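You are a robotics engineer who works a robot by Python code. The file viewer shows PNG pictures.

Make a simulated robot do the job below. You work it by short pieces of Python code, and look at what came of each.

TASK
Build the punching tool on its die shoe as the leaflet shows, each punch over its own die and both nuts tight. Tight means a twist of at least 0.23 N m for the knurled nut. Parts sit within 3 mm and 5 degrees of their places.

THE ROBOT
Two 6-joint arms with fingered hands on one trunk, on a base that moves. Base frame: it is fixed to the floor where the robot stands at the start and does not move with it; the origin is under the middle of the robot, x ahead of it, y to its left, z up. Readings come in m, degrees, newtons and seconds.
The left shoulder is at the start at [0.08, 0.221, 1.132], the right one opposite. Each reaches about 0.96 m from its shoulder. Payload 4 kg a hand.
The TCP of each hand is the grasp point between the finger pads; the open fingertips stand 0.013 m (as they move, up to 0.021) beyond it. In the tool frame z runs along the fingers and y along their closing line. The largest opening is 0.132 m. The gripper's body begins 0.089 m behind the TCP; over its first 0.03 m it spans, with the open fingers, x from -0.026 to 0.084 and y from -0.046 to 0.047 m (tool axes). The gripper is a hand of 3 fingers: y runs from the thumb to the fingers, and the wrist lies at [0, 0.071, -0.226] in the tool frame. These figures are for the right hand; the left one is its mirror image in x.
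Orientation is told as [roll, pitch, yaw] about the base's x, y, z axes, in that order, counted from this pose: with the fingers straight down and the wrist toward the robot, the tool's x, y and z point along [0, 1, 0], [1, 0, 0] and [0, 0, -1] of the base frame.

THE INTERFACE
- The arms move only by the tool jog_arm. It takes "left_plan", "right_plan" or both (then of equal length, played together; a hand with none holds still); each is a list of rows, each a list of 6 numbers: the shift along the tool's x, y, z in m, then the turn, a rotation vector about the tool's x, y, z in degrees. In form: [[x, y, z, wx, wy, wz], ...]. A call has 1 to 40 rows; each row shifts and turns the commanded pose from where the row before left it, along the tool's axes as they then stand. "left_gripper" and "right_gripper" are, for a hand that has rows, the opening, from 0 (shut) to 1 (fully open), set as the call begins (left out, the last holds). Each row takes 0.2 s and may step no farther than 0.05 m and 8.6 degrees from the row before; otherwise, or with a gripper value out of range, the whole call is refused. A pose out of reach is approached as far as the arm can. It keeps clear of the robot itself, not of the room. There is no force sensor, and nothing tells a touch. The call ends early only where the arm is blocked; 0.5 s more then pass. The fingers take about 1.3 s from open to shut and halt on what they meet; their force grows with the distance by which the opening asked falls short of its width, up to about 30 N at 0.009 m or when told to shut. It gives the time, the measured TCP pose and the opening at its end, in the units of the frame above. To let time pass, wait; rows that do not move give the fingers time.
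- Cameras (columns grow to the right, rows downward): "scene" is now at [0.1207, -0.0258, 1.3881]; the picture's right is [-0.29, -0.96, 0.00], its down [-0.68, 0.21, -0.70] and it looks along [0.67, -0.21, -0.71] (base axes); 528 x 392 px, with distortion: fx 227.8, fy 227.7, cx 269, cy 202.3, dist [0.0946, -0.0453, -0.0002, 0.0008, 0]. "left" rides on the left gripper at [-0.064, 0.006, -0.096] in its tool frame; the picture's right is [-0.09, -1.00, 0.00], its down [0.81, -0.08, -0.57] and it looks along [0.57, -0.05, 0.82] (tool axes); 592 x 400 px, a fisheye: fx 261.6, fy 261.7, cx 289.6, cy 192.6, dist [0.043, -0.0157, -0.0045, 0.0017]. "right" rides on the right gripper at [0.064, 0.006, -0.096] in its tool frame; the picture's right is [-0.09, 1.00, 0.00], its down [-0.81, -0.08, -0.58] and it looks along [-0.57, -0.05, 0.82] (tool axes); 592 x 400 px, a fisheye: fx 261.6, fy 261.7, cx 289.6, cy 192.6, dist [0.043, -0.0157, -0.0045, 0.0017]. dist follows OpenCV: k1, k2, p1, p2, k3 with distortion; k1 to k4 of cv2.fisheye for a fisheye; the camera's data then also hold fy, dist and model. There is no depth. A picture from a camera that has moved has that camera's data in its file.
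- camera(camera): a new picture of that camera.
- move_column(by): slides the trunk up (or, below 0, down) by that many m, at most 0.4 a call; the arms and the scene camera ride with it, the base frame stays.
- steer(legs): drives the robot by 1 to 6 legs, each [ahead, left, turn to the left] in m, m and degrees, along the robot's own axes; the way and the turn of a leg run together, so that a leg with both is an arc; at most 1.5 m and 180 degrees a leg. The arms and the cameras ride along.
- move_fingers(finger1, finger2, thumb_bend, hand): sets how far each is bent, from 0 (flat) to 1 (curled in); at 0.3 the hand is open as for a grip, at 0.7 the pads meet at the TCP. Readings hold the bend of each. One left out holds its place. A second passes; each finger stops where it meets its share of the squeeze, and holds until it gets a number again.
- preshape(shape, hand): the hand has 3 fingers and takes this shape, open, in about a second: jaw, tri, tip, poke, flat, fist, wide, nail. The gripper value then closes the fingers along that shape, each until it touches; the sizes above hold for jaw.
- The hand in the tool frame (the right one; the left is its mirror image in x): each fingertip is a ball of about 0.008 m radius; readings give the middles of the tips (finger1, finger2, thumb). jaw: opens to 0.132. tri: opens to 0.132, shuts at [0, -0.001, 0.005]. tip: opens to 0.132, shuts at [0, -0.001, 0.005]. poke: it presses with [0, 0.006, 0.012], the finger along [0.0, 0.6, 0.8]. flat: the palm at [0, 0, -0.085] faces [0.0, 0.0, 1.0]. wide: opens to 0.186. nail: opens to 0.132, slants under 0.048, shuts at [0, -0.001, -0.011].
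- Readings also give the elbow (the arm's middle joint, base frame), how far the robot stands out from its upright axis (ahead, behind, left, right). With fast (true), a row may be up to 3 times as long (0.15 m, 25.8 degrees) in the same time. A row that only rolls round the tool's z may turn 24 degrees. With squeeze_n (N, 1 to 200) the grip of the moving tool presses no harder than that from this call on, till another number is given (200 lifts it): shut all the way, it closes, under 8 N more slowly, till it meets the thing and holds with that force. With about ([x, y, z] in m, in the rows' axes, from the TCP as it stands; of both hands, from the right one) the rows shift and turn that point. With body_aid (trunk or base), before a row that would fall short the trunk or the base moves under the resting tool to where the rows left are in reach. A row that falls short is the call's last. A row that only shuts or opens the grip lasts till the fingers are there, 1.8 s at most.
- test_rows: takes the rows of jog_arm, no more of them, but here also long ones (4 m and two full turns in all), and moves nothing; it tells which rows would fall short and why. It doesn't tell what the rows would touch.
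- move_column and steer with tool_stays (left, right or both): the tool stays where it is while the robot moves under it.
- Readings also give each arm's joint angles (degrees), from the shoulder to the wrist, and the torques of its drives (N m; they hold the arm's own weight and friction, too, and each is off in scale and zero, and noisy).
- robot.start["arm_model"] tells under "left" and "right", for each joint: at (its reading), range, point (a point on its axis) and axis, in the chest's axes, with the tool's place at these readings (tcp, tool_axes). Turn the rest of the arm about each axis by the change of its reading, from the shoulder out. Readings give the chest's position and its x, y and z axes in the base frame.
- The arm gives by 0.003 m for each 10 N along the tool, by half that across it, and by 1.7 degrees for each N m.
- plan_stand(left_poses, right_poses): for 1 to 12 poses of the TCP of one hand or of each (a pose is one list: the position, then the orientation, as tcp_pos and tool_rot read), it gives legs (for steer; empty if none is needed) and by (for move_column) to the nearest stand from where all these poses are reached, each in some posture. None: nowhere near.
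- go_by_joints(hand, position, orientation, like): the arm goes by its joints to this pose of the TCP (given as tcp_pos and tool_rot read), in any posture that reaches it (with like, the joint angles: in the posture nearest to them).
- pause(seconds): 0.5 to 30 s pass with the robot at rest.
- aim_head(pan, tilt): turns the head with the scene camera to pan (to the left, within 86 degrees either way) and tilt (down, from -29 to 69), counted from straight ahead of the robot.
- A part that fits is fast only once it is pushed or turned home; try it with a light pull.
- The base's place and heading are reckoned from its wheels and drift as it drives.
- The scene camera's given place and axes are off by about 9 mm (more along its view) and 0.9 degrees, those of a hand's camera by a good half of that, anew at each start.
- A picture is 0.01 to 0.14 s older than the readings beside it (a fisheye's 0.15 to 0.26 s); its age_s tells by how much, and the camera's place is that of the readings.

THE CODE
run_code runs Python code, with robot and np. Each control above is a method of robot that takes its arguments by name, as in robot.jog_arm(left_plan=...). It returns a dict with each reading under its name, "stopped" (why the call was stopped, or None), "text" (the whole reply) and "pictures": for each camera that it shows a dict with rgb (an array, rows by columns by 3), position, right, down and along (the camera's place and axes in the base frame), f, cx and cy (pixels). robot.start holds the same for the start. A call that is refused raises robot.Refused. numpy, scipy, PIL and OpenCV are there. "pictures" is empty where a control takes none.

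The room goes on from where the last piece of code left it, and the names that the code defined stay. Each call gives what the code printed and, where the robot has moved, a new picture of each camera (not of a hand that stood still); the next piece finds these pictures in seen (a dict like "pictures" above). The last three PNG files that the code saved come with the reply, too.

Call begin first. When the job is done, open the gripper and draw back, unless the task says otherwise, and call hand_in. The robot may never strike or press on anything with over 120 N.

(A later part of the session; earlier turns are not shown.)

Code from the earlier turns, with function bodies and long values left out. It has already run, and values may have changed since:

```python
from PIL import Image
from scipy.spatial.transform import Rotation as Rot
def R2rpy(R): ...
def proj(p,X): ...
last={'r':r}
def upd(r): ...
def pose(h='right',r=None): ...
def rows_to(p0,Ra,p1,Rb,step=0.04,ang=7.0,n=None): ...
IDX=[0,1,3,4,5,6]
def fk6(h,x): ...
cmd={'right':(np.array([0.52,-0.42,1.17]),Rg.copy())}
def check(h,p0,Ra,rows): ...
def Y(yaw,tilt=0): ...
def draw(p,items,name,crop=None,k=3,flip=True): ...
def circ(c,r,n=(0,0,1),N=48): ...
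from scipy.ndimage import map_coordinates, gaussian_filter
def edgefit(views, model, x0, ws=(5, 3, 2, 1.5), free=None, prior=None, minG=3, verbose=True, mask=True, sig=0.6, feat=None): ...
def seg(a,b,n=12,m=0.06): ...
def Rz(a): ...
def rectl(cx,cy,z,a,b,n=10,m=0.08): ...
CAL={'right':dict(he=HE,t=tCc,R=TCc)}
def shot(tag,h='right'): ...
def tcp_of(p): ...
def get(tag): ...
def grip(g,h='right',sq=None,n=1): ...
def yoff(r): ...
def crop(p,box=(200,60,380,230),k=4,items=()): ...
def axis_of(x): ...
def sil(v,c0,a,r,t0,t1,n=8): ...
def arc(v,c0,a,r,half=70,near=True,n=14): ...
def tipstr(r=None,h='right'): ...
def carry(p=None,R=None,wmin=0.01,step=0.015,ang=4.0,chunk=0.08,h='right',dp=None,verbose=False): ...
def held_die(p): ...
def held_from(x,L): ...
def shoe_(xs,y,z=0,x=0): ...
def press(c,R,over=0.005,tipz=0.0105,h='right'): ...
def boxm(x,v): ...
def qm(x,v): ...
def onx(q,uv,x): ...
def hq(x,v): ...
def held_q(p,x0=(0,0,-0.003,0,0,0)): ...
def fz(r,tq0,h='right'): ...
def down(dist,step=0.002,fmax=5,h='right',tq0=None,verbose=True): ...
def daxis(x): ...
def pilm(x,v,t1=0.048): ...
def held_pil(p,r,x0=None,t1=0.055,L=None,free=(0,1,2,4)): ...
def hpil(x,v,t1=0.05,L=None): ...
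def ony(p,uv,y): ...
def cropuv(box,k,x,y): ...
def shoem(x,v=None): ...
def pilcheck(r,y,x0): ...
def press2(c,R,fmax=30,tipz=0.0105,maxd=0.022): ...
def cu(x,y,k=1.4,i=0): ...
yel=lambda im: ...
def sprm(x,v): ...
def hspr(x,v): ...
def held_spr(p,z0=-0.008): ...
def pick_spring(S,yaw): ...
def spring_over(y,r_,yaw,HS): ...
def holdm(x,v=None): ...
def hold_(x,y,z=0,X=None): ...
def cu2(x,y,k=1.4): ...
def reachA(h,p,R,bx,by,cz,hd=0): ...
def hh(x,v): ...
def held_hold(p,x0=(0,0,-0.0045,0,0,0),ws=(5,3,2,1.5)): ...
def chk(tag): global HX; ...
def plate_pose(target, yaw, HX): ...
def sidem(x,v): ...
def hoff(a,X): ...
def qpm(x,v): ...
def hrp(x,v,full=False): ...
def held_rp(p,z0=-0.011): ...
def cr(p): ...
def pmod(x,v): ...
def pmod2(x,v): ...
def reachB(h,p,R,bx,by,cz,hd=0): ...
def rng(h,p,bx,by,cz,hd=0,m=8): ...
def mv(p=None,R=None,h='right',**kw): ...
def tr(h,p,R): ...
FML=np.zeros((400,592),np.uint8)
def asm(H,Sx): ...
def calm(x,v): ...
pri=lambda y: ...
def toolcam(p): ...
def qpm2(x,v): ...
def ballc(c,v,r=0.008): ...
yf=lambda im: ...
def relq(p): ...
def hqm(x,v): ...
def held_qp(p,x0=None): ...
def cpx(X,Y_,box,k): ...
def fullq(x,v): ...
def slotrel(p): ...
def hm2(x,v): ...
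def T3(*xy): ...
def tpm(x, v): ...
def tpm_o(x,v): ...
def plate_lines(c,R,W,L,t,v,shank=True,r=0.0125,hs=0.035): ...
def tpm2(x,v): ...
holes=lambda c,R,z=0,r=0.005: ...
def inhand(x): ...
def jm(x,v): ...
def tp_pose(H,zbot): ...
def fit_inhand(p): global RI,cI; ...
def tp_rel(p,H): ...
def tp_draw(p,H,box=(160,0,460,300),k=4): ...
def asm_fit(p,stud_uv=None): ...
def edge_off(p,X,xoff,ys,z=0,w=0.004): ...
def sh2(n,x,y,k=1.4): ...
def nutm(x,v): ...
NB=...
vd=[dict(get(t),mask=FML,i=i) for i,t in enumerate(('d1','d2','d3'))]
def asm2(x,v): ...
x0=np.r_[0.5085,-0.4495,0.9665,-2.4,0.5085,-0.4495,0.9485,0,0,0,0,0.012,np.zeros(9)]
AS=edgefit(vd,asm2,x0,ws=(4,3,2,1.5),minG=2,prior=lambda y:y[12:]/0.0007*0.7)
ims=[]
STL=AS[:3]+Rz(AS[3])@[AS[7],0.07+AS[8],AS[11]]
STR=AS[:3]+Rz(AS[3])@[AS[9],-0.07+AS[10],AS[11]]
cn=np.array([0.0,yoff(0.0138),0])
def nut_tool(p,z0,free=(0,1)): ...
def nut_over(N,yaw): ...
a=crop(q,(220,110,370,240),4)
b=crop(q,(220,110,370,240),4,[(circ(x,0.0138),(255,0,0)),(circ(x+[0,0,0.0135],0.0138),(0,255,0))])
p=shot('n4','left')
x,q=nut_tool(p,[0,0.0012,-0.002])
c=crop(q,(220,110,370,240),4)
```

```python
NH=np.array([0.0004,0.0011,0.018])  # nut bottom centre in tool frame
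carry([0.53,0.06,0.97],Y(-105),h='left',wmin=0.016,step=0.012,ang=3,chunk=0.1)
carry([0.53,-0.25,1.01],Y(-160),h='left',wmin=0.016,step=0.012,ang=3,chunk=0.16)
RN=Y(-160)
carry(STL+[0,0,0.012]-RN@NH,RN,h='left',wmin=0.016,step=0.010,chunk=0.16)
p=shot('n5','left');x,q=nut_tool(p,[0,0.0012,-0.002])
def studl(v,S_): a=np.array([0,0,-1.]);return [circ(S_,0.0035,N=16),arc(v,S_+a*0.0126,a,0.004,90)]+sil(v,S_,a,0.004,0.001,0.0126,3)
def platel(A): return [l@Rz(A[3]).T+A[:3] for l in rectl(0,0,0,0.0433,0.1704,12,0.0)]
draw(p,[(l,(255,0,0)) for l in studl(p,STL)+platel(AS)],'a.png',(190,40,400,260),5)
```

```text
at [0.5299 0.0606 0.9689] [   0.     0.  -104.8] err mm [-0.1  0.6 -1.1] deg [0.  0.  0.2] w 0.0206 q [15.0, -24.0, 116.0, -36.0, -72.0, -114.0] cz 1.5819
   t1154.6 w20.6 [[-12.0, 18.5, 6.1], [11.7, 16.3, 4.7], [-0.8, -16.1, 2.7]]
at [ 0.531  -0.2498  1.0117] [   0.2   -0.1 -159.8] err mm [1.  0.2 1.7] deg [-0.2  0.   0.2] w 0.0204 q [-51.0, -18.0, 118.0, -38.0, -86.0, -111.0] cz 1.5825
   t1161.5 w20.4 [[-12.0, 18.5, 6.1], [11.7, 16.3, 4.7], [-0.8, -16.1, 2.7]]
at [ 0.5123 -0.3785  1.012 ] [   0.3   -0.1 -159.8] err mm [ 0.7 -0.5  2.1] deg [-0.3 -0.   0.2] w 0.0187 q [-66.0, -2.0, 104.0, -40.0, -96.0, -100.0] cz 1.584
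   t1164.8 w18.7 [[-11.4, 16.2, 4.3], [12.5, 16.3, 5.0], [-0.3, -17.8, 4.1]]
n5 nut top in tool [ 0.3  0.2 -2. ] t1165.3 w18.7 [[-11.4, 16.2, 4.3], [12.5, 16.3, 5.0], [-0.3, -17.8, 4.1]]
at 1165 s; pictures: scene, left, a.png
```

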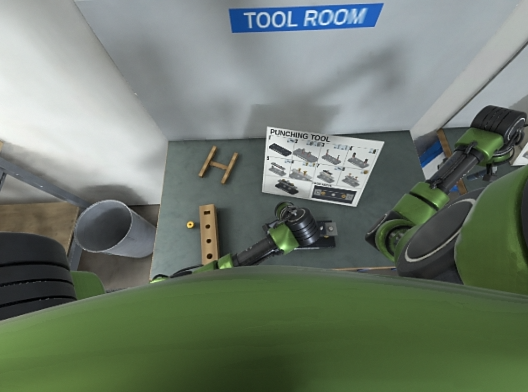

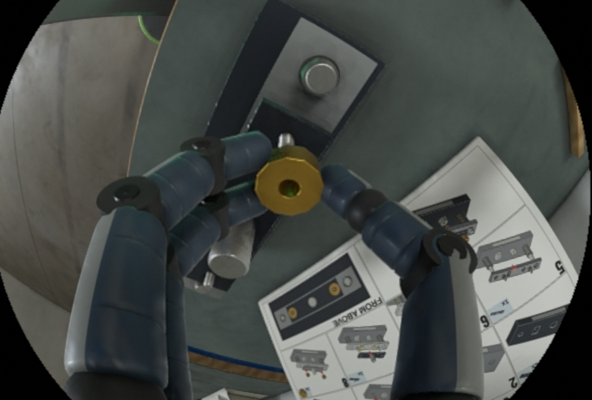

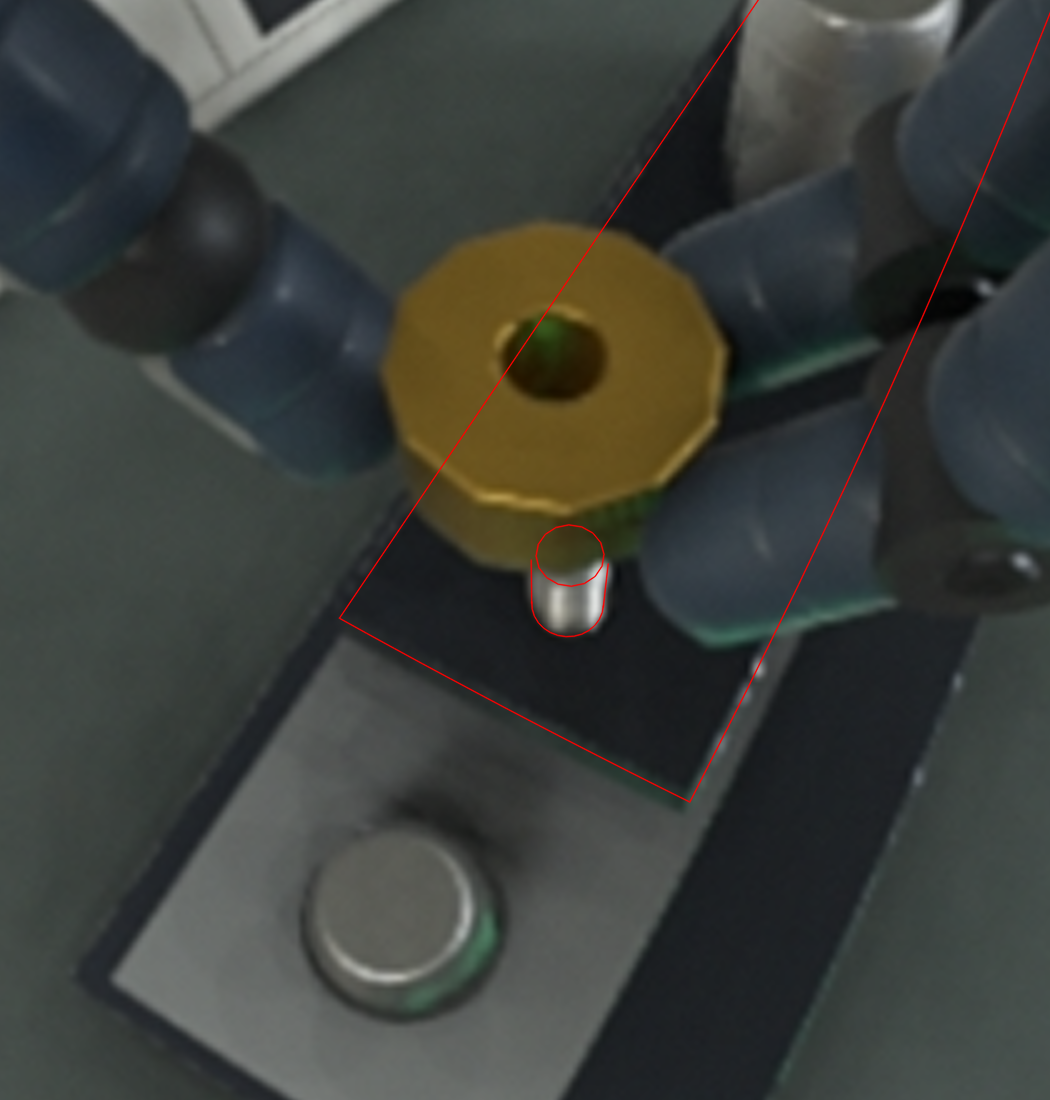

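```python
def poly12(c,a,r,ph,i0,i1):
    e1=np.array([1.,0,0])-a*a[0];e1/=np.linalg.norm(e1);e2=np.cross(a,e1);P_=[c+r*(np.cos(ph+k*np.pi/6)*e1+np.sin(ph+k*np.pi/6)*e2) for k in range(i0,i1+1)]
    return [seg(P_[i],P_[i+1],4,0.1) for i in range(len(P_)-1)]
def nm(x,v):
    a=axis_of(x[3:5]);c=x[:3]
    return poly12(c,a,x[6],x[5],-3,3)+poly12(c,a,x[6]-0.0003,x[5],4,8)+poly12(c+a*x[7],a,x[6],x[5],5,8)+[circ_(c,a,0.0043)]
def circ_(c,a,r,N=16):
    e1=np.array([1.,0,0])-a*a[0];e1/=np.linalg.norm(e1);e2=np.cross(a,e1);t=np.linspace(0,2*np.pi,N+1);return c+r*(np.outer(np.cos(t),e1)+np.outer(np.sin(t),e2))
def fitnut(p,x0,free,ph_search=True):
    q=toolcam(p);q['mask']=None;best=None
    g=np.hypot(*np.gradient(gaussian_filter(p['rgb'].astype(float)[...,0]-p['rgb'][...,2],0.7)))
    for ph in (np.radians([-10,0,10]) if ph_search else [x0[5]]):
        y=np.array(x0,float);y[5]=ph
        y=edgefit([q],nm,y,ws=(3,2,1.5),free=free,verbose=False,minG=2,prior=lambda z:[(z[0]-0.0004)/0.0007,z[3]/0.03,z[4]/0.1])
        uv=proj(q,np.vstack(nm(y,q)[:6]));s=map_coordinates(g,[uv[:,1],uv[:,0]],order=1).mean()
        if best is None or s>best[0]: best=(s,y)
    y=best[1];print(p['tag'],'c',(y[:3]*1000).round(1),'tilt',np.degrees(y[3:5]).round(1),'ph',np.degrees(y[5]).round(1),(y[6:]*1000).round(1));return y,q
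y2,q2=fitnut(get('n2'),[0.0003,0.0013,-0.002,0,0,0,0.014,0.012],[0,1,5,6,7])
y4,q4=fitnut(get('n4'),y2,[0,1,2,3,4,5]);y5,q5=fitnut(get('n5'),y2,[0,1,2,3,4,5])
Image.fromarray(np.hstack([crop(q,(240,135,340,230),6,[(l,(255,0,0)) for l in nm(y,q)]) for y,q in[(y2,q2),(y4,q4),(y5,q5)]])).save('a.png')
```

```text
n2 c [ 0.1  1.4 -2. ] tilt [0. 0.] ph -7.8 [14.2 11.1]
n4 c [ 0.6  1.2 -2. ] tilt [ 0.2 -1.4] ph -10.6 [14.2 11.1]
n5 c [-0.5  0.2 -3. ] tilt [0.8 0.2] ph 20.1 [14.2 11.1]
at 1165 s; pictures: a.png
```

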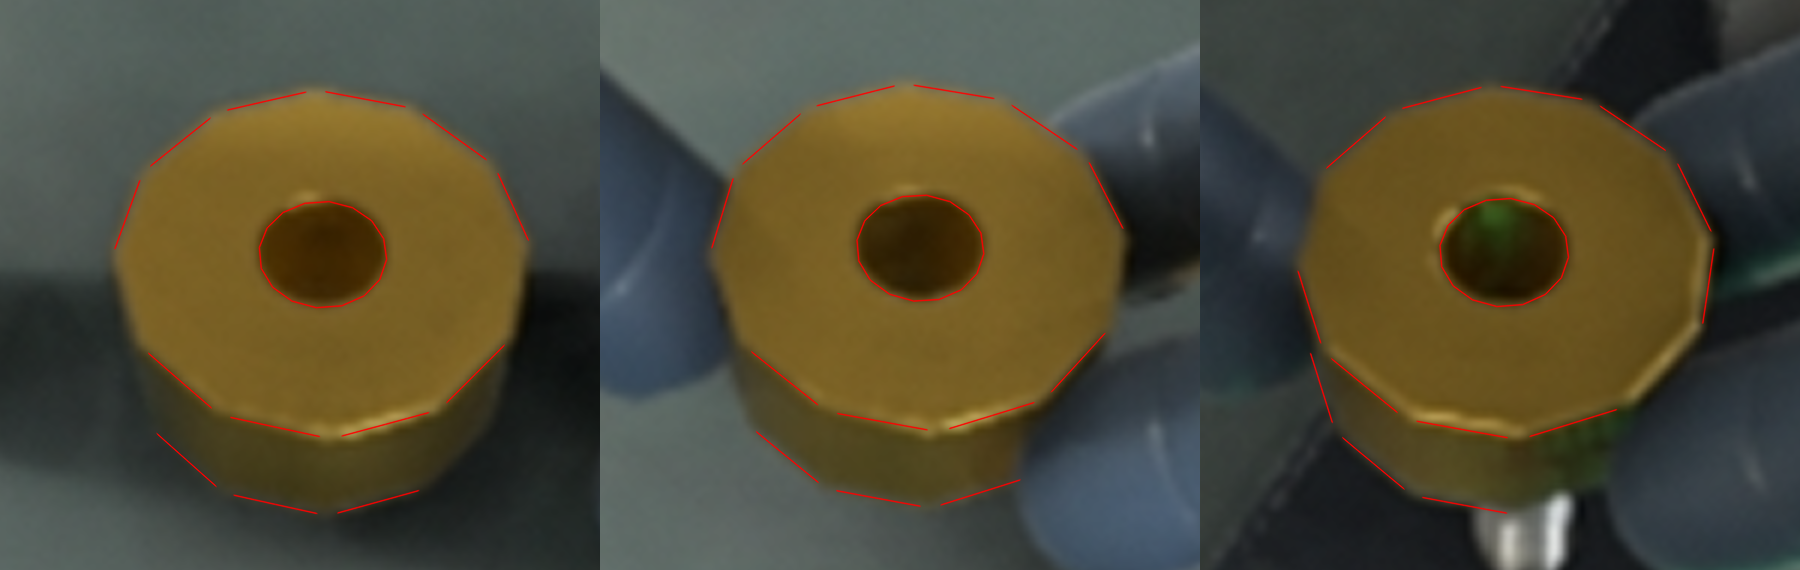

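```python
NH=np.array([0.0003,0.0002,0.018])
def stud_fit(p,S_,A=AS):
    # offset of the tool from the visible plate end, pillar and stud foot
    s=1 if S_[1]>-0.45 else -1
    def mod(x,v):
        d=np.r_[x[:2],0];a=np.array([0,0,-1.])
        return [arc(v,S_+d+a*0.0126,a,0.0042,70,n=8)]+sil(v,S_+d,a,0.0042,0.006,0.0126,4)
    x=edgefit([dict(p,mask=None)],mod,[0,0],ws=(3,2,1.5),verbose=False);return np.r_[x,0]
p=get('n5');d=stud_fit(p,STL);pt,Rt=tcp_of(p);e=pt+Rt@NH-STL-d;print(d*1000,e*1000)
mv(dp=[-e[0],-e[1],-0.006],h='left',step=0.003)
p=shot('n6','left');x,q=nut_tool(p,[0,0.0012,-0.002]);pt,Rt=tcp_of(p);print((pt+Rt@NH-STL)*1000)
a=draw(p,[(l,(255,0,0)) for l in studl(p,STL)+platel(AS)],None,(220,60,370,240),5)
ok,tq=down(0.014,0.001,fmax=3,h='left')
p=shot('n7','left');x,q=nut_tool(p,[0,0.0012,-0.002]);pt,Rt=tcp_of(p);print((pt+Rt@NH-STL)*1000)
b=draw(p,[(l,(255,0,0)) for l in studl(p,STL)+platel(AS)],None,(220,60,370,240),5)
Image.fromarray(np.hstack([a,b])).save('a.png')
```

```text
[ 0.394 -0.795  0.   ] [ 1.8702  0.5817 14.7486]
at [ 0.512  -0.3782  1.0049] [   0.3   -0.1 -159.8] err mm [2.3 0.4 1. ] deg [-0.3 -0.   0.2] w 0.0191 q [-66.0, -2.0, 102.0, -40.0, -96.0, -99.0] cz 1.584
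n6 nut top in tool [ 0.2  0.4 -2. ] t1166.7 w19.1 [[-12.7, 17.9, 4.9], [12.5, 16.3, 5.0], [-0.3, -17.8, 4.1]]
[ 0.9114 -0.9496  7.4658]
  down [(1.0029, 1.1, 1.0), (1.0019, 1.6, 0.0), (1.0009, 0.8, 1.7), (0.9999, 1.3, 1.5), (0.9989, 0.9, 1.5), (0.9979, 1.7, 1.6), (0.9969, 2.1, 1.5), (0.9959, 0.5, -0.1), (0.9949, 1.2, 0.9), (0.9939, 2.8, 1.6), (0.9929, 0.2, 2.0), (0.9919, 1.0, 1.5), (0.9909, 1.0, 0.3), (0.9899, 1.8, 1.6)] t1173.6 w19.1 [[-12.7, 17.9, 4.9], [12.5, 16.3, 5.0], [-0.3, -17.8, 4.1]]
n7 nut top in tool [ 0.2  0.4 -2. ] t1174.1 w19.1 [[-12.7, 17.9, 4.9], [12.5, 16.3, 5.0], [-0.3, -17.8, 4.1]]
[-0.6422 -1.264  -5.4025]
at 1174 s; pictures: scene, left, a.png
```

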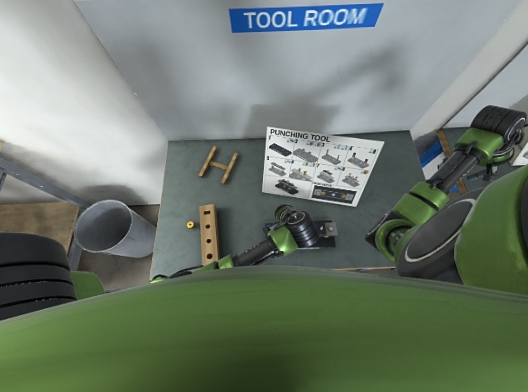

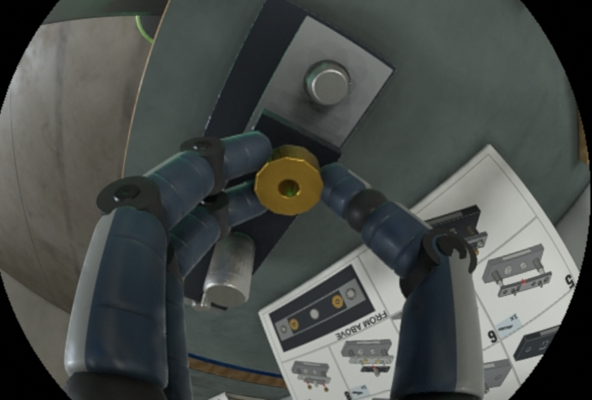

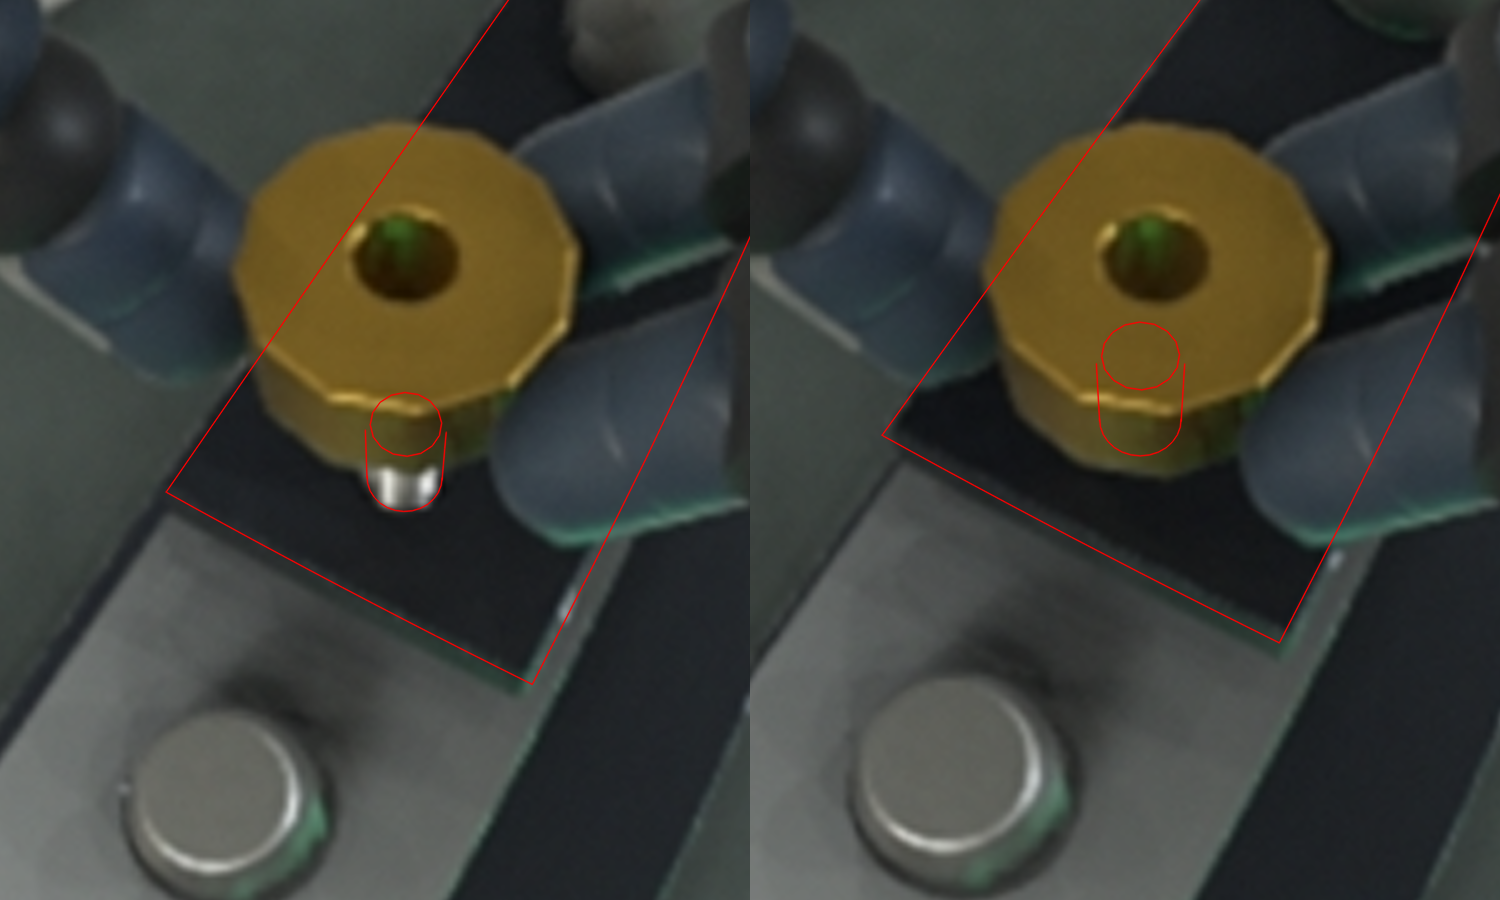

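```python
ok,tq=down(0.007,0.001,fmax=3.8,h='left',tq0=tq)
p=shot('n8','left');x,q=nut_tool(p,[0,0.0012,-0.002]);pt,Rt=tcp_of(p);print((pt+Rt@NH-STL)*1000)
draw(p,[(l,(255,0,0)) for l in studl(p,STL)+platel(AS)],'a.png',(220,60,370,240),5)
def wrench(r,h='left'):
    q=np.array(r[h+'_joint angles']);T,RT,A,Pn=fk6(h,q[IDX]);J=np.r_[np.cross(A,T-Pn).T,A.T]
    return np.linalg.solve(J.T,np.array(r[h+'_joint torques'])[IDX]),J
for i in range(4):
    r=upd(robot.pause(seconds=0.5));print(r['left_joint torques'],wrench(r)[0].round(2))
print(np.linalg.inv(wrench(r)[1].T)[5].round(2))
```

```text
down [(0.9889, 0.7, 1.8), (0.9879, 1.6, 1.7), (0.9869, 2.2, 4.8)] t1175.3 w19.5 [[-12.2, 17.0, 5.5], [12.5, 16.3, 5.0], [-0.3, -17.8, 4.1]]
n8 nut top in tool [ 0.8  0.  -2. ] t1175.8 w19.8 [[-12.2, 17.0, 5.5], [12.5, 16.3, 5.0], [-0.3, -17.8, 4.1]]
[ 0.3975 -1.2197 -8.3876]
[0.22, 5.44, -0.46, 6.72, -0.13, -0.26, 0.15] [-2.08  4.13 19.73 -1.25  0.82 -0.03]
[0.96, 4.87, -0.16, 7.59, -0.06, -0.19, 0.19] [-1.78  8.59 21.92 -2.41  1.06 -0.35]
[1.04, 5.48, -0.6, 7.56, -0.01, -0.25, 0.17] [-0.95  7.11 22.04 -2.05  1.33 -0.21]
[1.23, 5.28, -0.9, 8.51, -0.06, -0.25, 0.14] [-1.72 10.29 24.78 -2.79  1.3  -0.46]
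[-0.02  0.19 -0.2  -0.09 -0.64  0.78]
at 1178 s; pictures: scene, a.png
```

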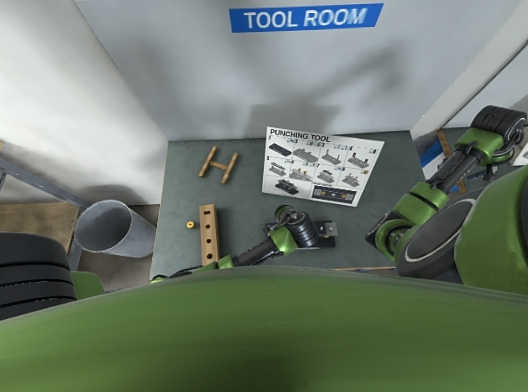

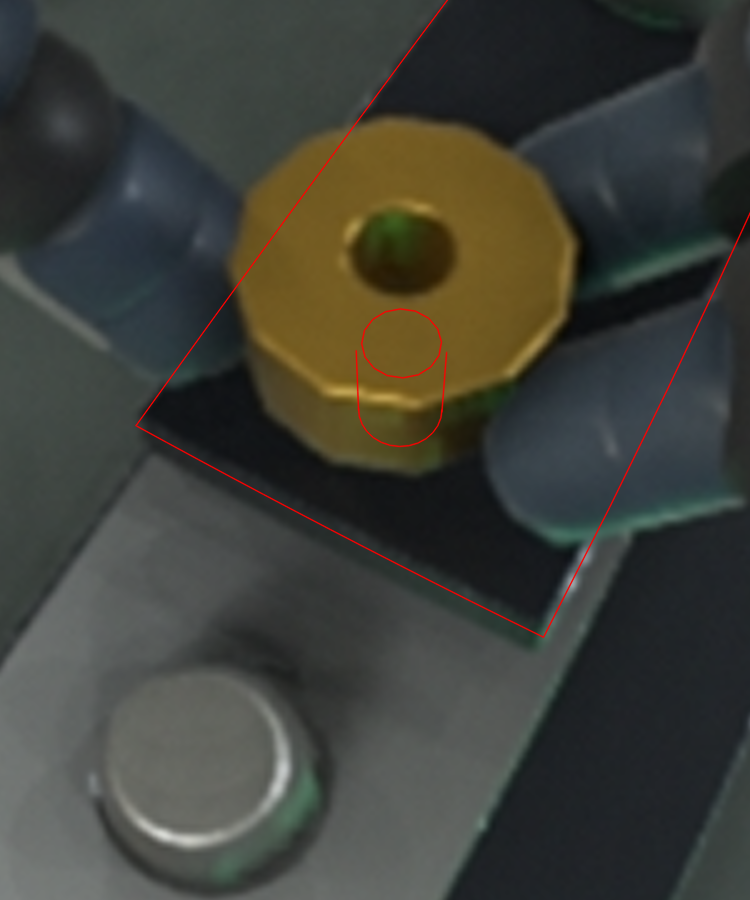

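```python
AX=cmd['left'][0]+cmd['left'][1]@np.array([0.0003,0.0002,0]);print(AX)
def turn_rows(y0,y1,dz=0,ang=7,c=None):
    c=np.array([0.0003,0.0002,0]) if c is None else c
    n=int(np.ceil(abs(y1-y0)/ang));P_=[];pa,Ra_=cmd['left'];rows=[];z0=pa[2]
    for i in range(1,n+1):
        R=Y(y0+(y1-y0)*i/n);p_=np.r_[AX[:2],z0+dz*i/n]-R@c
        rows+=rows_to(pa,Ra_,p_,R,n=1);pa,Ra_=p_,R
    return rows,pa,Ra_
def turn(y0,y1,dz=0,ang=7,g=None,sq=None,c=None):
    rows,p_,R=turn_rows(y0,y1,dz,ang,c)
    q,mm,ez=check('left',*cmd['left'],rows)
    if q is None: raise Exception('unreachable')
    kw=dict(left_plan=rows)
    if g is not None: kw['left_gripper']=float(g)
    if sq is not None: kw['squeeze_n']=sq
    r=upd(robot.jog_arm(**kw));cmd['left']=(p_,R);pm,Rm=pose('left')
    if r['stopped'] or np.linalg.norm(pm-p_)>0.008 or Rot.from_matrix(Rm@R.T).magnitude()>0.06:
        print(r['text'][:600]);cmd['left']=(pm,Rm);raise Exception('short')
    return r
rows,_,_=turn_rows(-160,-224);print(robot.test_rows(left_plan=rows)['text'][:150],check('left',*cmd['left'],rows)[1])
ims=[]
for ya,yb in[(-160,-182),(-182,-203),(-203,-224)]:
    r=turn(ya,yb,dz=-0.0001,ang=5);p=shot('t1','left');y,q=fitnut(p,y5,[0,1,5]);print('   ',wrench(last['r'])[0].round(2),(tcp_of(p)[0]-cmd['left'][0]).round(4),tipstr(h='left'))
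    ims.append(crop(p,(200,50,390,260),3))
Image.fromarray(np.hstack(ims)).save('a.png')
```

```text
[ 0.5096 -0.3789  0.9869]
every row is in reach
left fingertips at the last pose, as now bent (base frame): [[0.507, -0.358, 0.983], [0.491, -0.376, 0.983], [0.524, -0.39, 0.98 8.618418387931996
t1 c [ 0.2  0.3 -3. ] tilt [0.8 0.2] ph 17.9 [14.2 11.1]
    [-1.55  9.7  21.29 -2.04  0.78 -0.43] [ 0.0013 -0.001   0.0028] t1179.8 w19.9 [[-12.2, 17.0, 5.5], [12.5, 16.3, 5.0], [-1.0, -17.9, 1.8]]
t1 c [ 0.3  0.4 -3. ] tilt [0.8 0.2] ph -14.4 [14.2 11.1]
    [-0.61 14.56 23.59 -2.14  0.62 -0.45] [ 0.0021 -0.001   0.0037] t1181.9 w19.9 [[-12.2, 17.0, 5.5], [12.5, 16.3, 5.0], [-1.0, -17.9, 1.8]]
t1 c [ 0.5  0.5 -3. ] tilt [0.8 0.2] ph -13.7 [14.2 11.1]
    [-2.85 13.61 22.45 -1.53 -0.14  0.05] [ 0.0017 -0.0009  0.0038] t1184.0 w20.3 [[-12.2, 17.0, 5.5], [12.5, 16.3, 5.0], [-1.0, -17.9, 1.8]]
at 1184 s; pictures: scene, left, a.png
```

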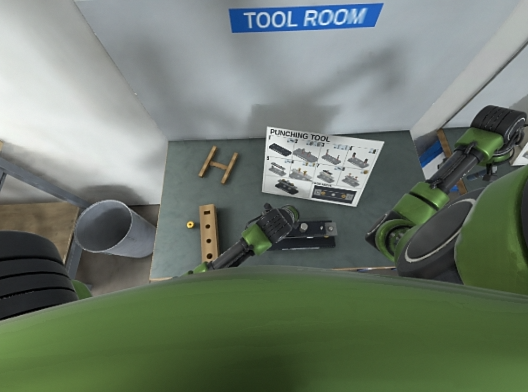

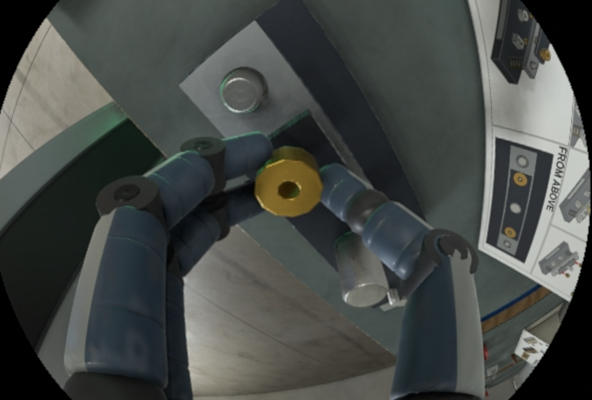

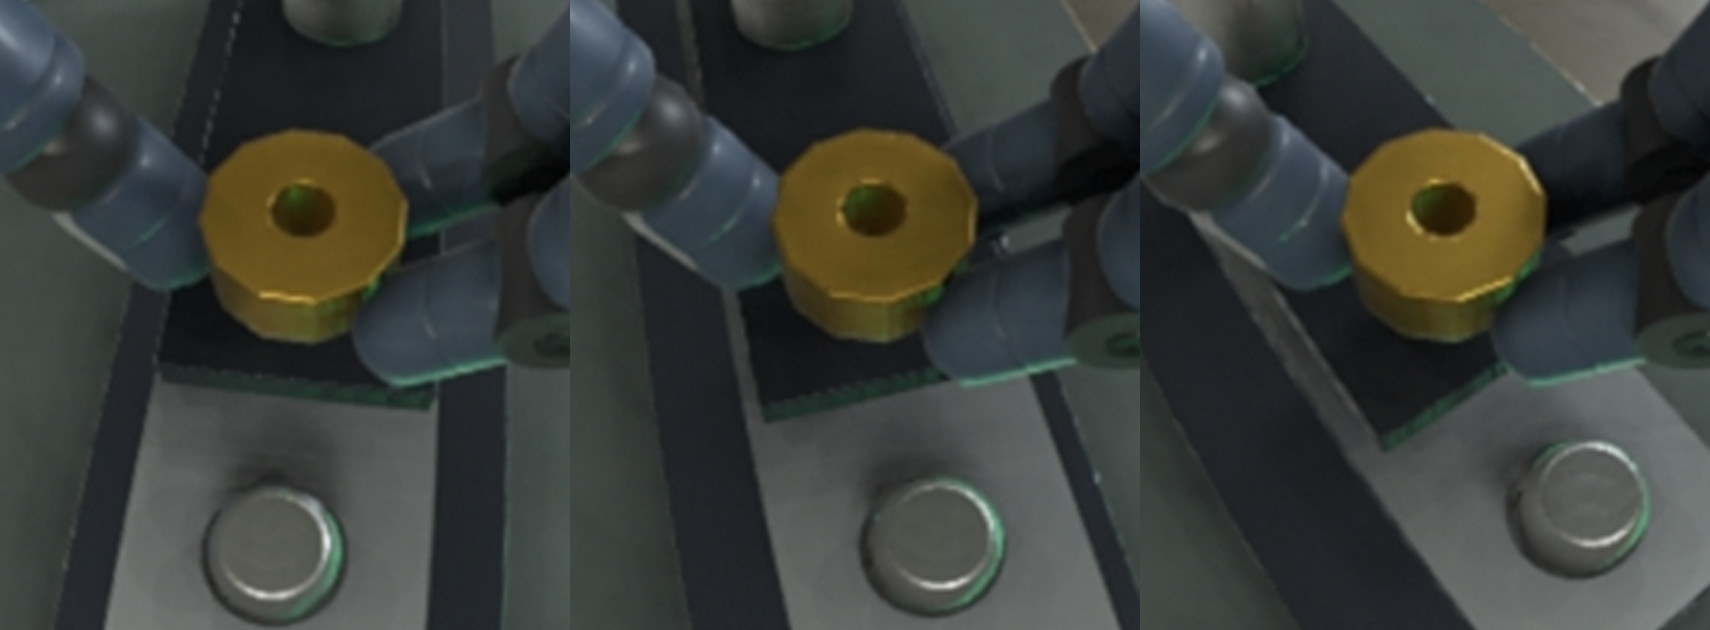

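```python
def nutworld(p,z=None):
    # nut top centre and phase from one picture; height from its apparent size
    pt,Rt=tcp_of(p);y0=np.array([0.0003,0.0005,-0.0015,0,0,0,0.0142,0.0111])
    y,q=fitnut(p,y0,[0,1,2,5]);return y,q
r=grip(0.26,'left',sq=12,n=2);print(tipstr(h='left'))
p=shot('t2','left');ya,qa=nutworld(p);print((tcp_of(p)[0]-cmd['left'][0]).round(4),wrench(last['r'])[0].round(2));pa_=p
turn(-224,-183,ang=8);p=shot('t2','left');yb,qb=nutworld(p);print((tcp_of(p)[0]-cmd['left'][0]).round(4),wrench(last['r'])[0].round(2));pb_=p
turn(-183,-142,ang=8);p=shot('t2','left');yc,qc=nutworld(p);print((tcp_of(p)[0]-cmd['left'][0]).round(4),wrench(last['r'])[0].round(2));pc_=p
for v,y in[(pa_,ya),(pb_,yb),(pc_,yc)]: print('nut in cmd frame',v['cmd'][0]+v['cmd'][1]@y[:3],'world',tcp_of(v)[0]+tcp_of(v)[1]@y[:3])
Image.fromarray(np.hstack([crop(q,(200,50,390,260),3,[(l,(255,0,0)) for l in nm(y,q)]) for y,q in[(ya,qa),(yb,qb),(yc,qc)]])).save('a.png')
```

```text
t1185.4 w35.7 [[-12.2, 24.9, 5.1], [12.3, 25.4, 4.6], [0.7, -26.2, 4.4]]
t2 c [ 1.   0.3 -3.1] tilt [0. 0.] ph 1.7 [14.2 11.1]
[0.0016 0.0005 0.0019] [-4.13 11.46 25.54 -1.58 -0.03 -0.08]
t2 c [ 0.2  0.  -4.9] tilt [0. 0.] ph -1.5 [14.2 11.1]
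[0.0017 0.0002 0.0016] [-2.06 10.41 24.99 -2.23  0.7  -0.48]
t2 c [-0.3  0.4 -5.6] tilt [0. 0.] ph 7.9 [14.2 11.1]
[0.002  0.0002 0.001 ] [ 1.22  4.61 23.99 -1.66  1.14 -0.04]
nut in cmd frame [ 0.509  -0.3793  0.9897] world [ 0.5106 -0.3789  0.9915]
nut in cmd frame [ 0.5098 -0.3788  0.9915] world [ 0.5115 -0.3785  0.9931]
nut in cmd frame [ 0.5091 -0.3785  0.9922] world [ 0.511  -0.3783  0.9932]
at 1190 s; pictures: scene, left, a.png
```

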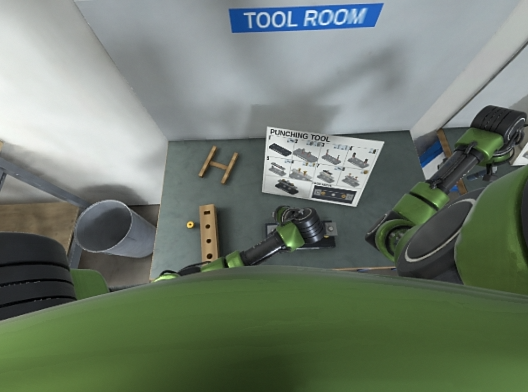

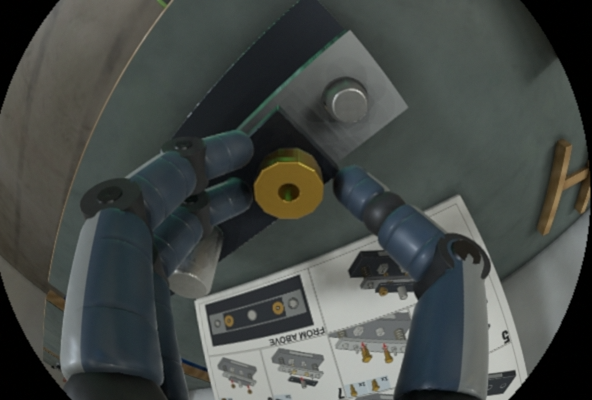

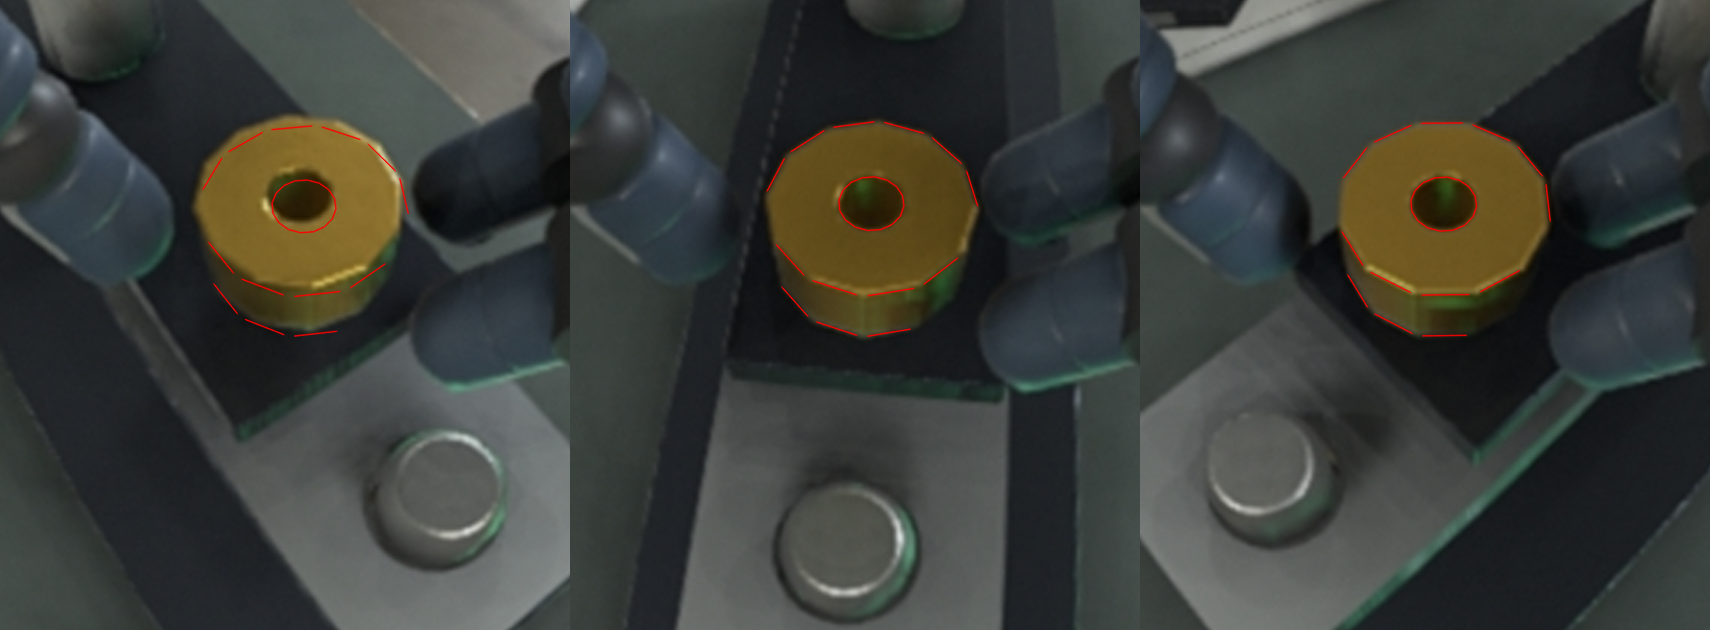

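```python
def fitnut(p,x0,free,verbose=True):
    q=toolcam(p);q['mask']=None;best=None
    g=np.hypot(*np.gradient(gaussian_filter(p['rgb'].astype(float)[...,0]-p['rgb'][...,2],0.7)))
    y0=np.array(x0,float)
    a=np.array([0,0,1.])
    c=edgefit([q],lambda x,v:[arc(v,x[:3],a,0.0139,60,near=False,n=20),circ(x[:3],0.0043,N=16)],y0[:3],ws=(6,4,2.5),free=[1,2],verbose=False)
    y0[:3]=c
    for ph in np.radians([-11,-3.5,4,11.5]):
        y=y0.copy();y[5]=ph
        y=edgefit([q],nm,y,ws=(2.5,1.5),free=free,verbose=False,minG=2,prior=lambda z:[(z[0]-0.0003)/0.0007,z[3]/0.03,z[4]/0.1])
        uv=proj(q,np.vstack(nm(y,q)[:6]));s=map_coordinates(g,[uv[:,1],uv[:,0]],order=1).mean()
        if best is None or s>best[0]: best=(s,y)
    y=best[1];y[5]=(y[5]+np.pi/12)%(np.pi/6)-np.pi/12
    if verbose: print(p['tag'],'c',(y[:3]*1000).round(1),'ph',np.degrees(y[5]).round(1))
    return y,q
YN=np.array([0.0003,0.0005,-0.004,0,0,0,0.0142,0.0111])
def look(tag):
    p=shot(tag,'left');y,q=fitnut(p,YN,[0,1,2,5],False);p['nut']=y;return p,y
def stroke(sq=12,ya=-142,yb=-224,dz=-0.0003,nseg=2):
    p0_,y0_=look('s_open');grip(0,'left',sq=sq,n=2);pa,y1=look('s_grip');ph=[np.degrees(y1[5])];ys=np.linspace(ya,yb,nseg+1);tqs=[]
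    for i in range(nseg):
        turn(ys[i],ys[i+1],dz=dz/nseg,ang=6);pb,y2=look('s_turn');ph.append(np.degrees(y2[5]));tqs.append(pb['tq'][6])
    w=last['r']['left_grip_width']
    grip(0.26,'left',sq=sq,n=2);turn(yb,ya,dz=-dz,ang=8.4)
    ap=y0_[:3]-CAL['left']['t'];zz=y0_[2]-(y0_[0]-0.0)*ap[2]/ap[0]
    print('open c',(y0_[:3]*1000).round(1),'z@x0',round(zz*1000,1),'ph',np.degrees(y0_[5]).round(1),'| held ph',np.round(ph,1),'c_end',(y2[:3]*1000).round(1),'tq7',tqs,'w',w)
    return pb
ims=[]
for i in range(4): pb=stroke();ims.append(crop(pb,(220,100,370,250),3))
Image.fromarray(np.hstack(ims)).save('a.png')
```

```text
open c [-0.6  0.4 -5.2] z@x0 -4.2 ph 7.5 | held ph [7.7 6.3 7. ] c_end [ 0.2 -0.1 -4.8] tq7 [np.float64(-0.1), np.float64(-0.26)] w 0.0196
open c [ 0.5  0.8 -4. ] z@x0 -4.8 ph -1.3 | held ph [-1.2 -2.  -0.2] c_end [ 0.9  0.8 -3.7] tq7 [np.float64(0.14), np.float64(0.03)] w 0.0206
open c [-0.1 -0.  -3.5] z@x0 -3.3 ph -9.0 | held ph [-7.8 -7.3 -8.9] c_end [ 0.7  0.3 -3. ] tq7 [np.float64(0.2), np.float64(0.14)] w 0.0195
open c [ 0.   0.5 -3. ] z@x0 -3.0 ph 14.4 | held ph [13.2 11.8 11.6] c_end [ 0.3  0.7 -2.9] tq7 [np.float64(0.16), np.float64(-0.14)] w 0.0198
at 1236 s; pictures: scene, a.png
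```

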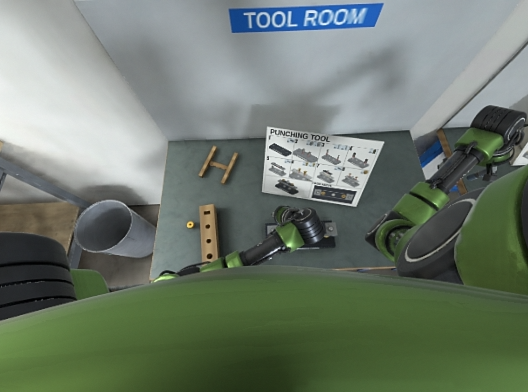

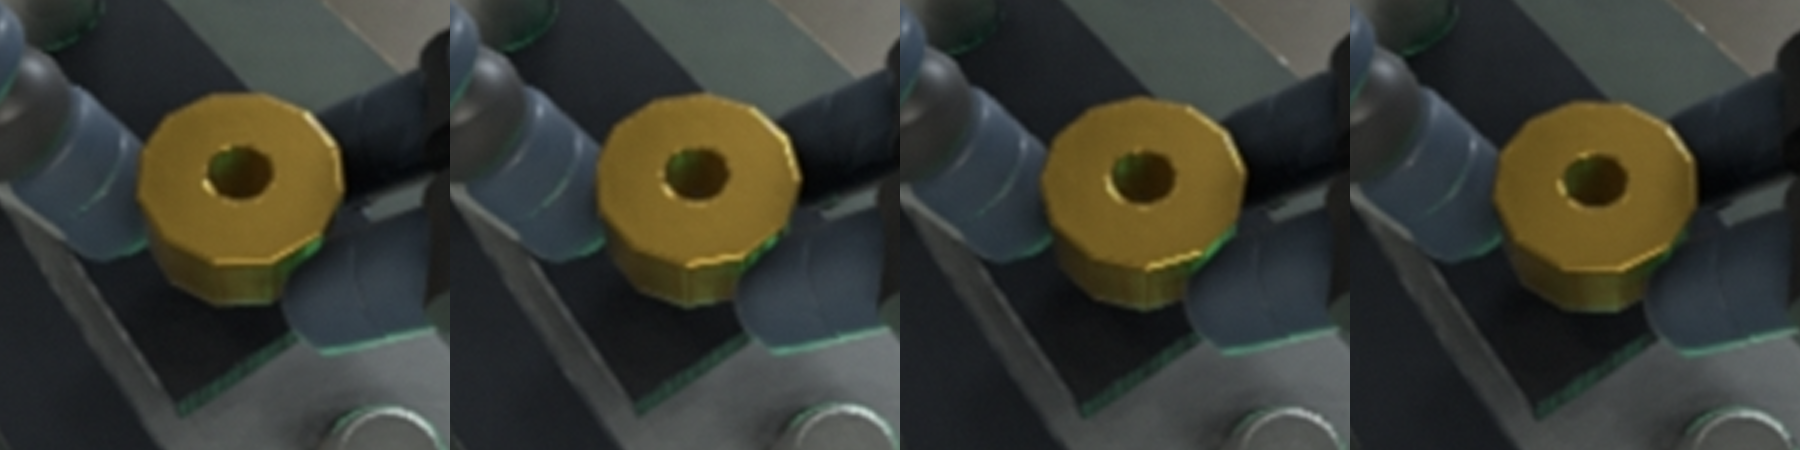

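```python
wrap30=lambda d:(d+15)%30-15
def stroke2(sq=12,ya=-142,yb=-224,dz=-0.0005,nseg=4,stop=5):
    p0_,y0_=look('s_open');grip(0,'left',sq=sq,n=2);pa,y1=look('s_grip');ph=[np.degrees(y1[5])];ys=np.linspace(ya,yb,nseg+1);tqs=[];slip=False
    for i in range(nseg):
        turn(ys[i],ys[i+1],dz=dz/nseg,ang=5.2);pb,y2=look('s_turn');ph.append(np.degrees(y2[5]));tqs.append(float(pb['tq'][6]))
        if abs(wrap30(ph[-1]-ph[0]))>stop: slip=True;break
    w=last['r']['left_grip_width']
    ap=y0_[:3]-CAL['left']['t'];zz=y0_[2]-(y0_[0]-0.0)*ap[2]/ap[0]
    print('open c',(y0_[:3]*1000).round(1),'z@x0',round(zz*1000,1),'ph',np.degrees(y0_[5]).round(1),'| held ph',np.round(ph,1),'c_end',(y2[:3]*1000).round(1),'tq7',tqs,'w',w,'yaw',ys[i+1])
    if not slip: grip(0.26,'left',sq=sq,n=2);turn(yb,ya,dz=-dz,ang=8.4)
    return pb,slip,ys[i+1]
ims=[]
for i in range(6):
    pb,slip,yw=stroke2();ims.append(crop(pb,(220,100,370,250),3))
    if slip: break
Image.fromarray(np.hstack(ims[-4:])).save('a.png')
```

```text
open c [-0.4  0.6 -2.6] z@x0 -1.9 ph 3.9 | held ph [ 3.4  0.6 -1.4 -1.1 -0.3] c_end [ 0.2  0.7 -2.5] tq7 [-0.05, 0.05, -0.14, -0.29] w 0.0183 yaw -224.0
open c [-0.5  0.5 -2.8] z@x0 -2.0 ph -8.4 | held ph [-10.  -10.7 -11.   -9.9 -10.4] c_end [ 0.2  0.8 -2.5] tq7 [-0.01, -0.01, -0.16, -0.25] w 0.0195 yaw -224.0
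open c [-0.2  0.4 -2. ] z@x0 -1.8 ph 11.7 | held ph [11.8 12.6 12.8 12.9 11.8] c_end [ 0.1  0.6 -2. ] tq7 [0.07, -0.14, -0.08, -0.06] w 0.019 yaw -224.0
open c [-0.7  0.7 -2. ] z@x0 -0.9 ph 5.3 | held ph [5.8 5.3 7.  6.8 8. ] c_end [ 0.1  0.8 -1.6] tq7 [-0.02, -0.09, -0.14, -0.2] w 0.019 yaw -224.0
open c [-0.8  0.7 -2.2] z@x0 -1.0 ph -2.3 | held ph [ -1.1 -13.2] c_end [-1.6  0.2 -2.8] tq7 [-0.22] w 0.0196 yaw -162.5
at 1297 s; pictures: scene, left, a.png
```

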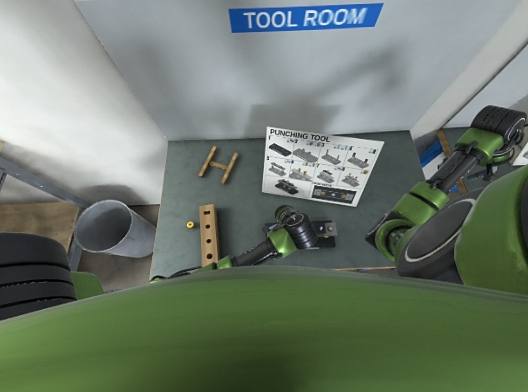

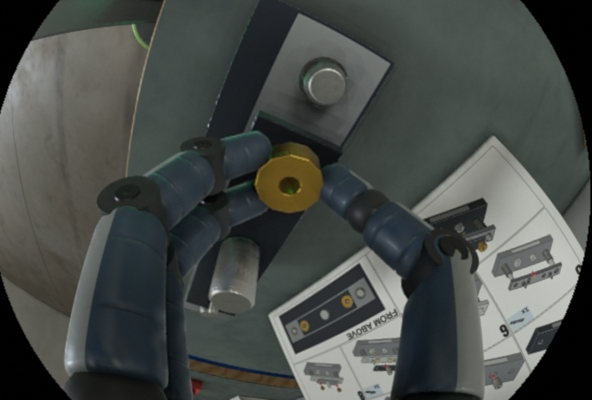

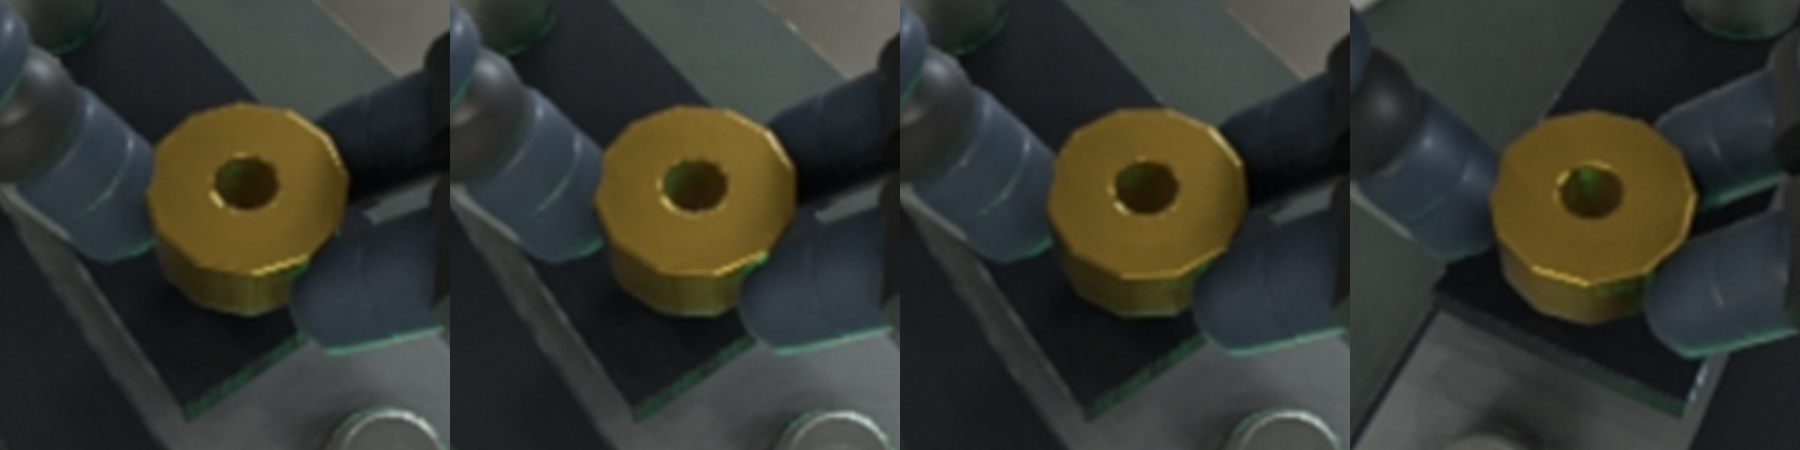

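```python
def tqavg(n=6):
    return np.mean([np.array(upd(robot.pause(seconds=0.5))['left_joint torques']) for i in range(n)],0)
def Wfrom(dtq):
    J=wrench(last['r'])[1];return np.linalg.solve(J.T,dtq[IDX])
YS=np.arange(-150,-191,-5.0)
grip(0.26,'left',sq=12,n=2);turn(yw,-145,dz=0.000125,ang=8)
def open_pass():
    B=[];prev=-145
    for y_ in YS: turn(prev,y_,ang=2.5);prev=y_;B.append(tqavg())
    turn(prev,-145,ang=8);return B
def tight_pass(B,sq=30,lim=0.8):
    p0_,y0_=look('k_open');grip(0,'left',sq=sq,n=3);pa,y1=look('k_grip');ph0=np.degrees(y1[5]);print('open ph',np.degrees(y0_[5]).round(1),'grip ph',ph0.round(1),(y1[:3]*1000).round(1),tipstr(h='left'))
    prev=-145;slip=0;lastph=ph0
    for y_,b in zip(YS,B):
        turn(prev,y_,ang=2.5);prev=y_;t_=tqavg();W=Wfrom(t_-b);pb,y2=look('k');ph=np.degrees(y2[5]);slip+=wrap30(ph-lastph);lastph=ph
        print(y_,'nut turned',round(-145-y_+slip,1),'slip',round(-slip,1),'F',W[:3].round(1),'M',W[3:].round(2),'d7',round((t_-b)[6],2),'c',(y2[:3]*1000).round(1),'yawerr',round(wrap30(R2rpy(tcp_of(pb)[1])[2]-y_),1),'w',last['r']['left_grip_width'])
        if abs(W[5])>lim: break
    return prev,pb
BL=open_pass()
yw,pb=tight_pass(BL)
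draw(pb,[],'a.png',(190,50,400,270),4)
```

```text
open ph 13.6 grip ph 15.0 [-0.6  1.  -2.2] t1339.5 w19.5 [[-12.2, 16.9, 5.1], [12.5, 15.8, 5.2], [0.0, -16.9, 3.3]]
-150.0 nut turned 5.4 slip -0.4 F [-2.3 -0.1  1.5] M [0.04 0.04 0.  ] d7 -0.12 c [-0.5  0.9 -2.4] yawerr -0.1 w 0.0195
-155.0 nut turned 10.7 slip -0.7 F [ 0.3 -0.8  1. ] M [ 0.1  -0.18 -0.  ] d7 0.07 c [-0.6  0.9 -2.3] yawerr -0.3 w 0.0194
-160.0 nut turned 15.7 slip -0.7 F [-2.4  0.8  1.3] M [ 0.04 -0.03 -0.01] d7 -0.16 c [-0.5  0.8 -2.4] yawerr 0.1 w 0.0195
-165.0 nut turned 20.7 slip -0.7 F [0.7 0.4 1.1] M [0.18 0.05 0.05] d7 -0.1 c [-0.5  0.8 -2.3] yawerr -0.2 w 0.0195
-170.0 nut turned 26.3 slip -1.3 F [-0.4  1.2  2. ] M [-0.13 -0.12 -0.08] d7 -0.07 c [-0.6  0.7 -2.6] yawerr -0.2 w 0.0195
-175.0 nut turned 30.7 slip -0.7 F [1.7 0.8 4.2] M [-0.05  0.02 -0.  ] d7 -0.03 c [-0.6  0.7 -2.3] yawerr 0.0 w 0.0194
-180.0 nut turned 36.3 slip -1.3 F [1.2 0.8 4.7] M [-0.07 -0.03 -0.11] d7 -0.11 c [-0.5  0.7 -2.2] yawerr -0.2 w 0.0194
-185.0 nut turned 41.4 slip -1.4 F [2.2 3.3 5.4] M [-0.1   0.17 -0.03] d7 -0.27 c [-0.4  0.6 -2. ] yawerr -0.1 w 0.0197
-190.0 nut turned 46.9 slip -1.9 F [1.3 4.2 6.3] M [-0.12 -0.02 -0.  ] d7 -0.32 c [-0.2  0.6 -1.8] yawerr -0.1 w 0.0197
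at 1380 s; pictures: scene, left, a.png
```

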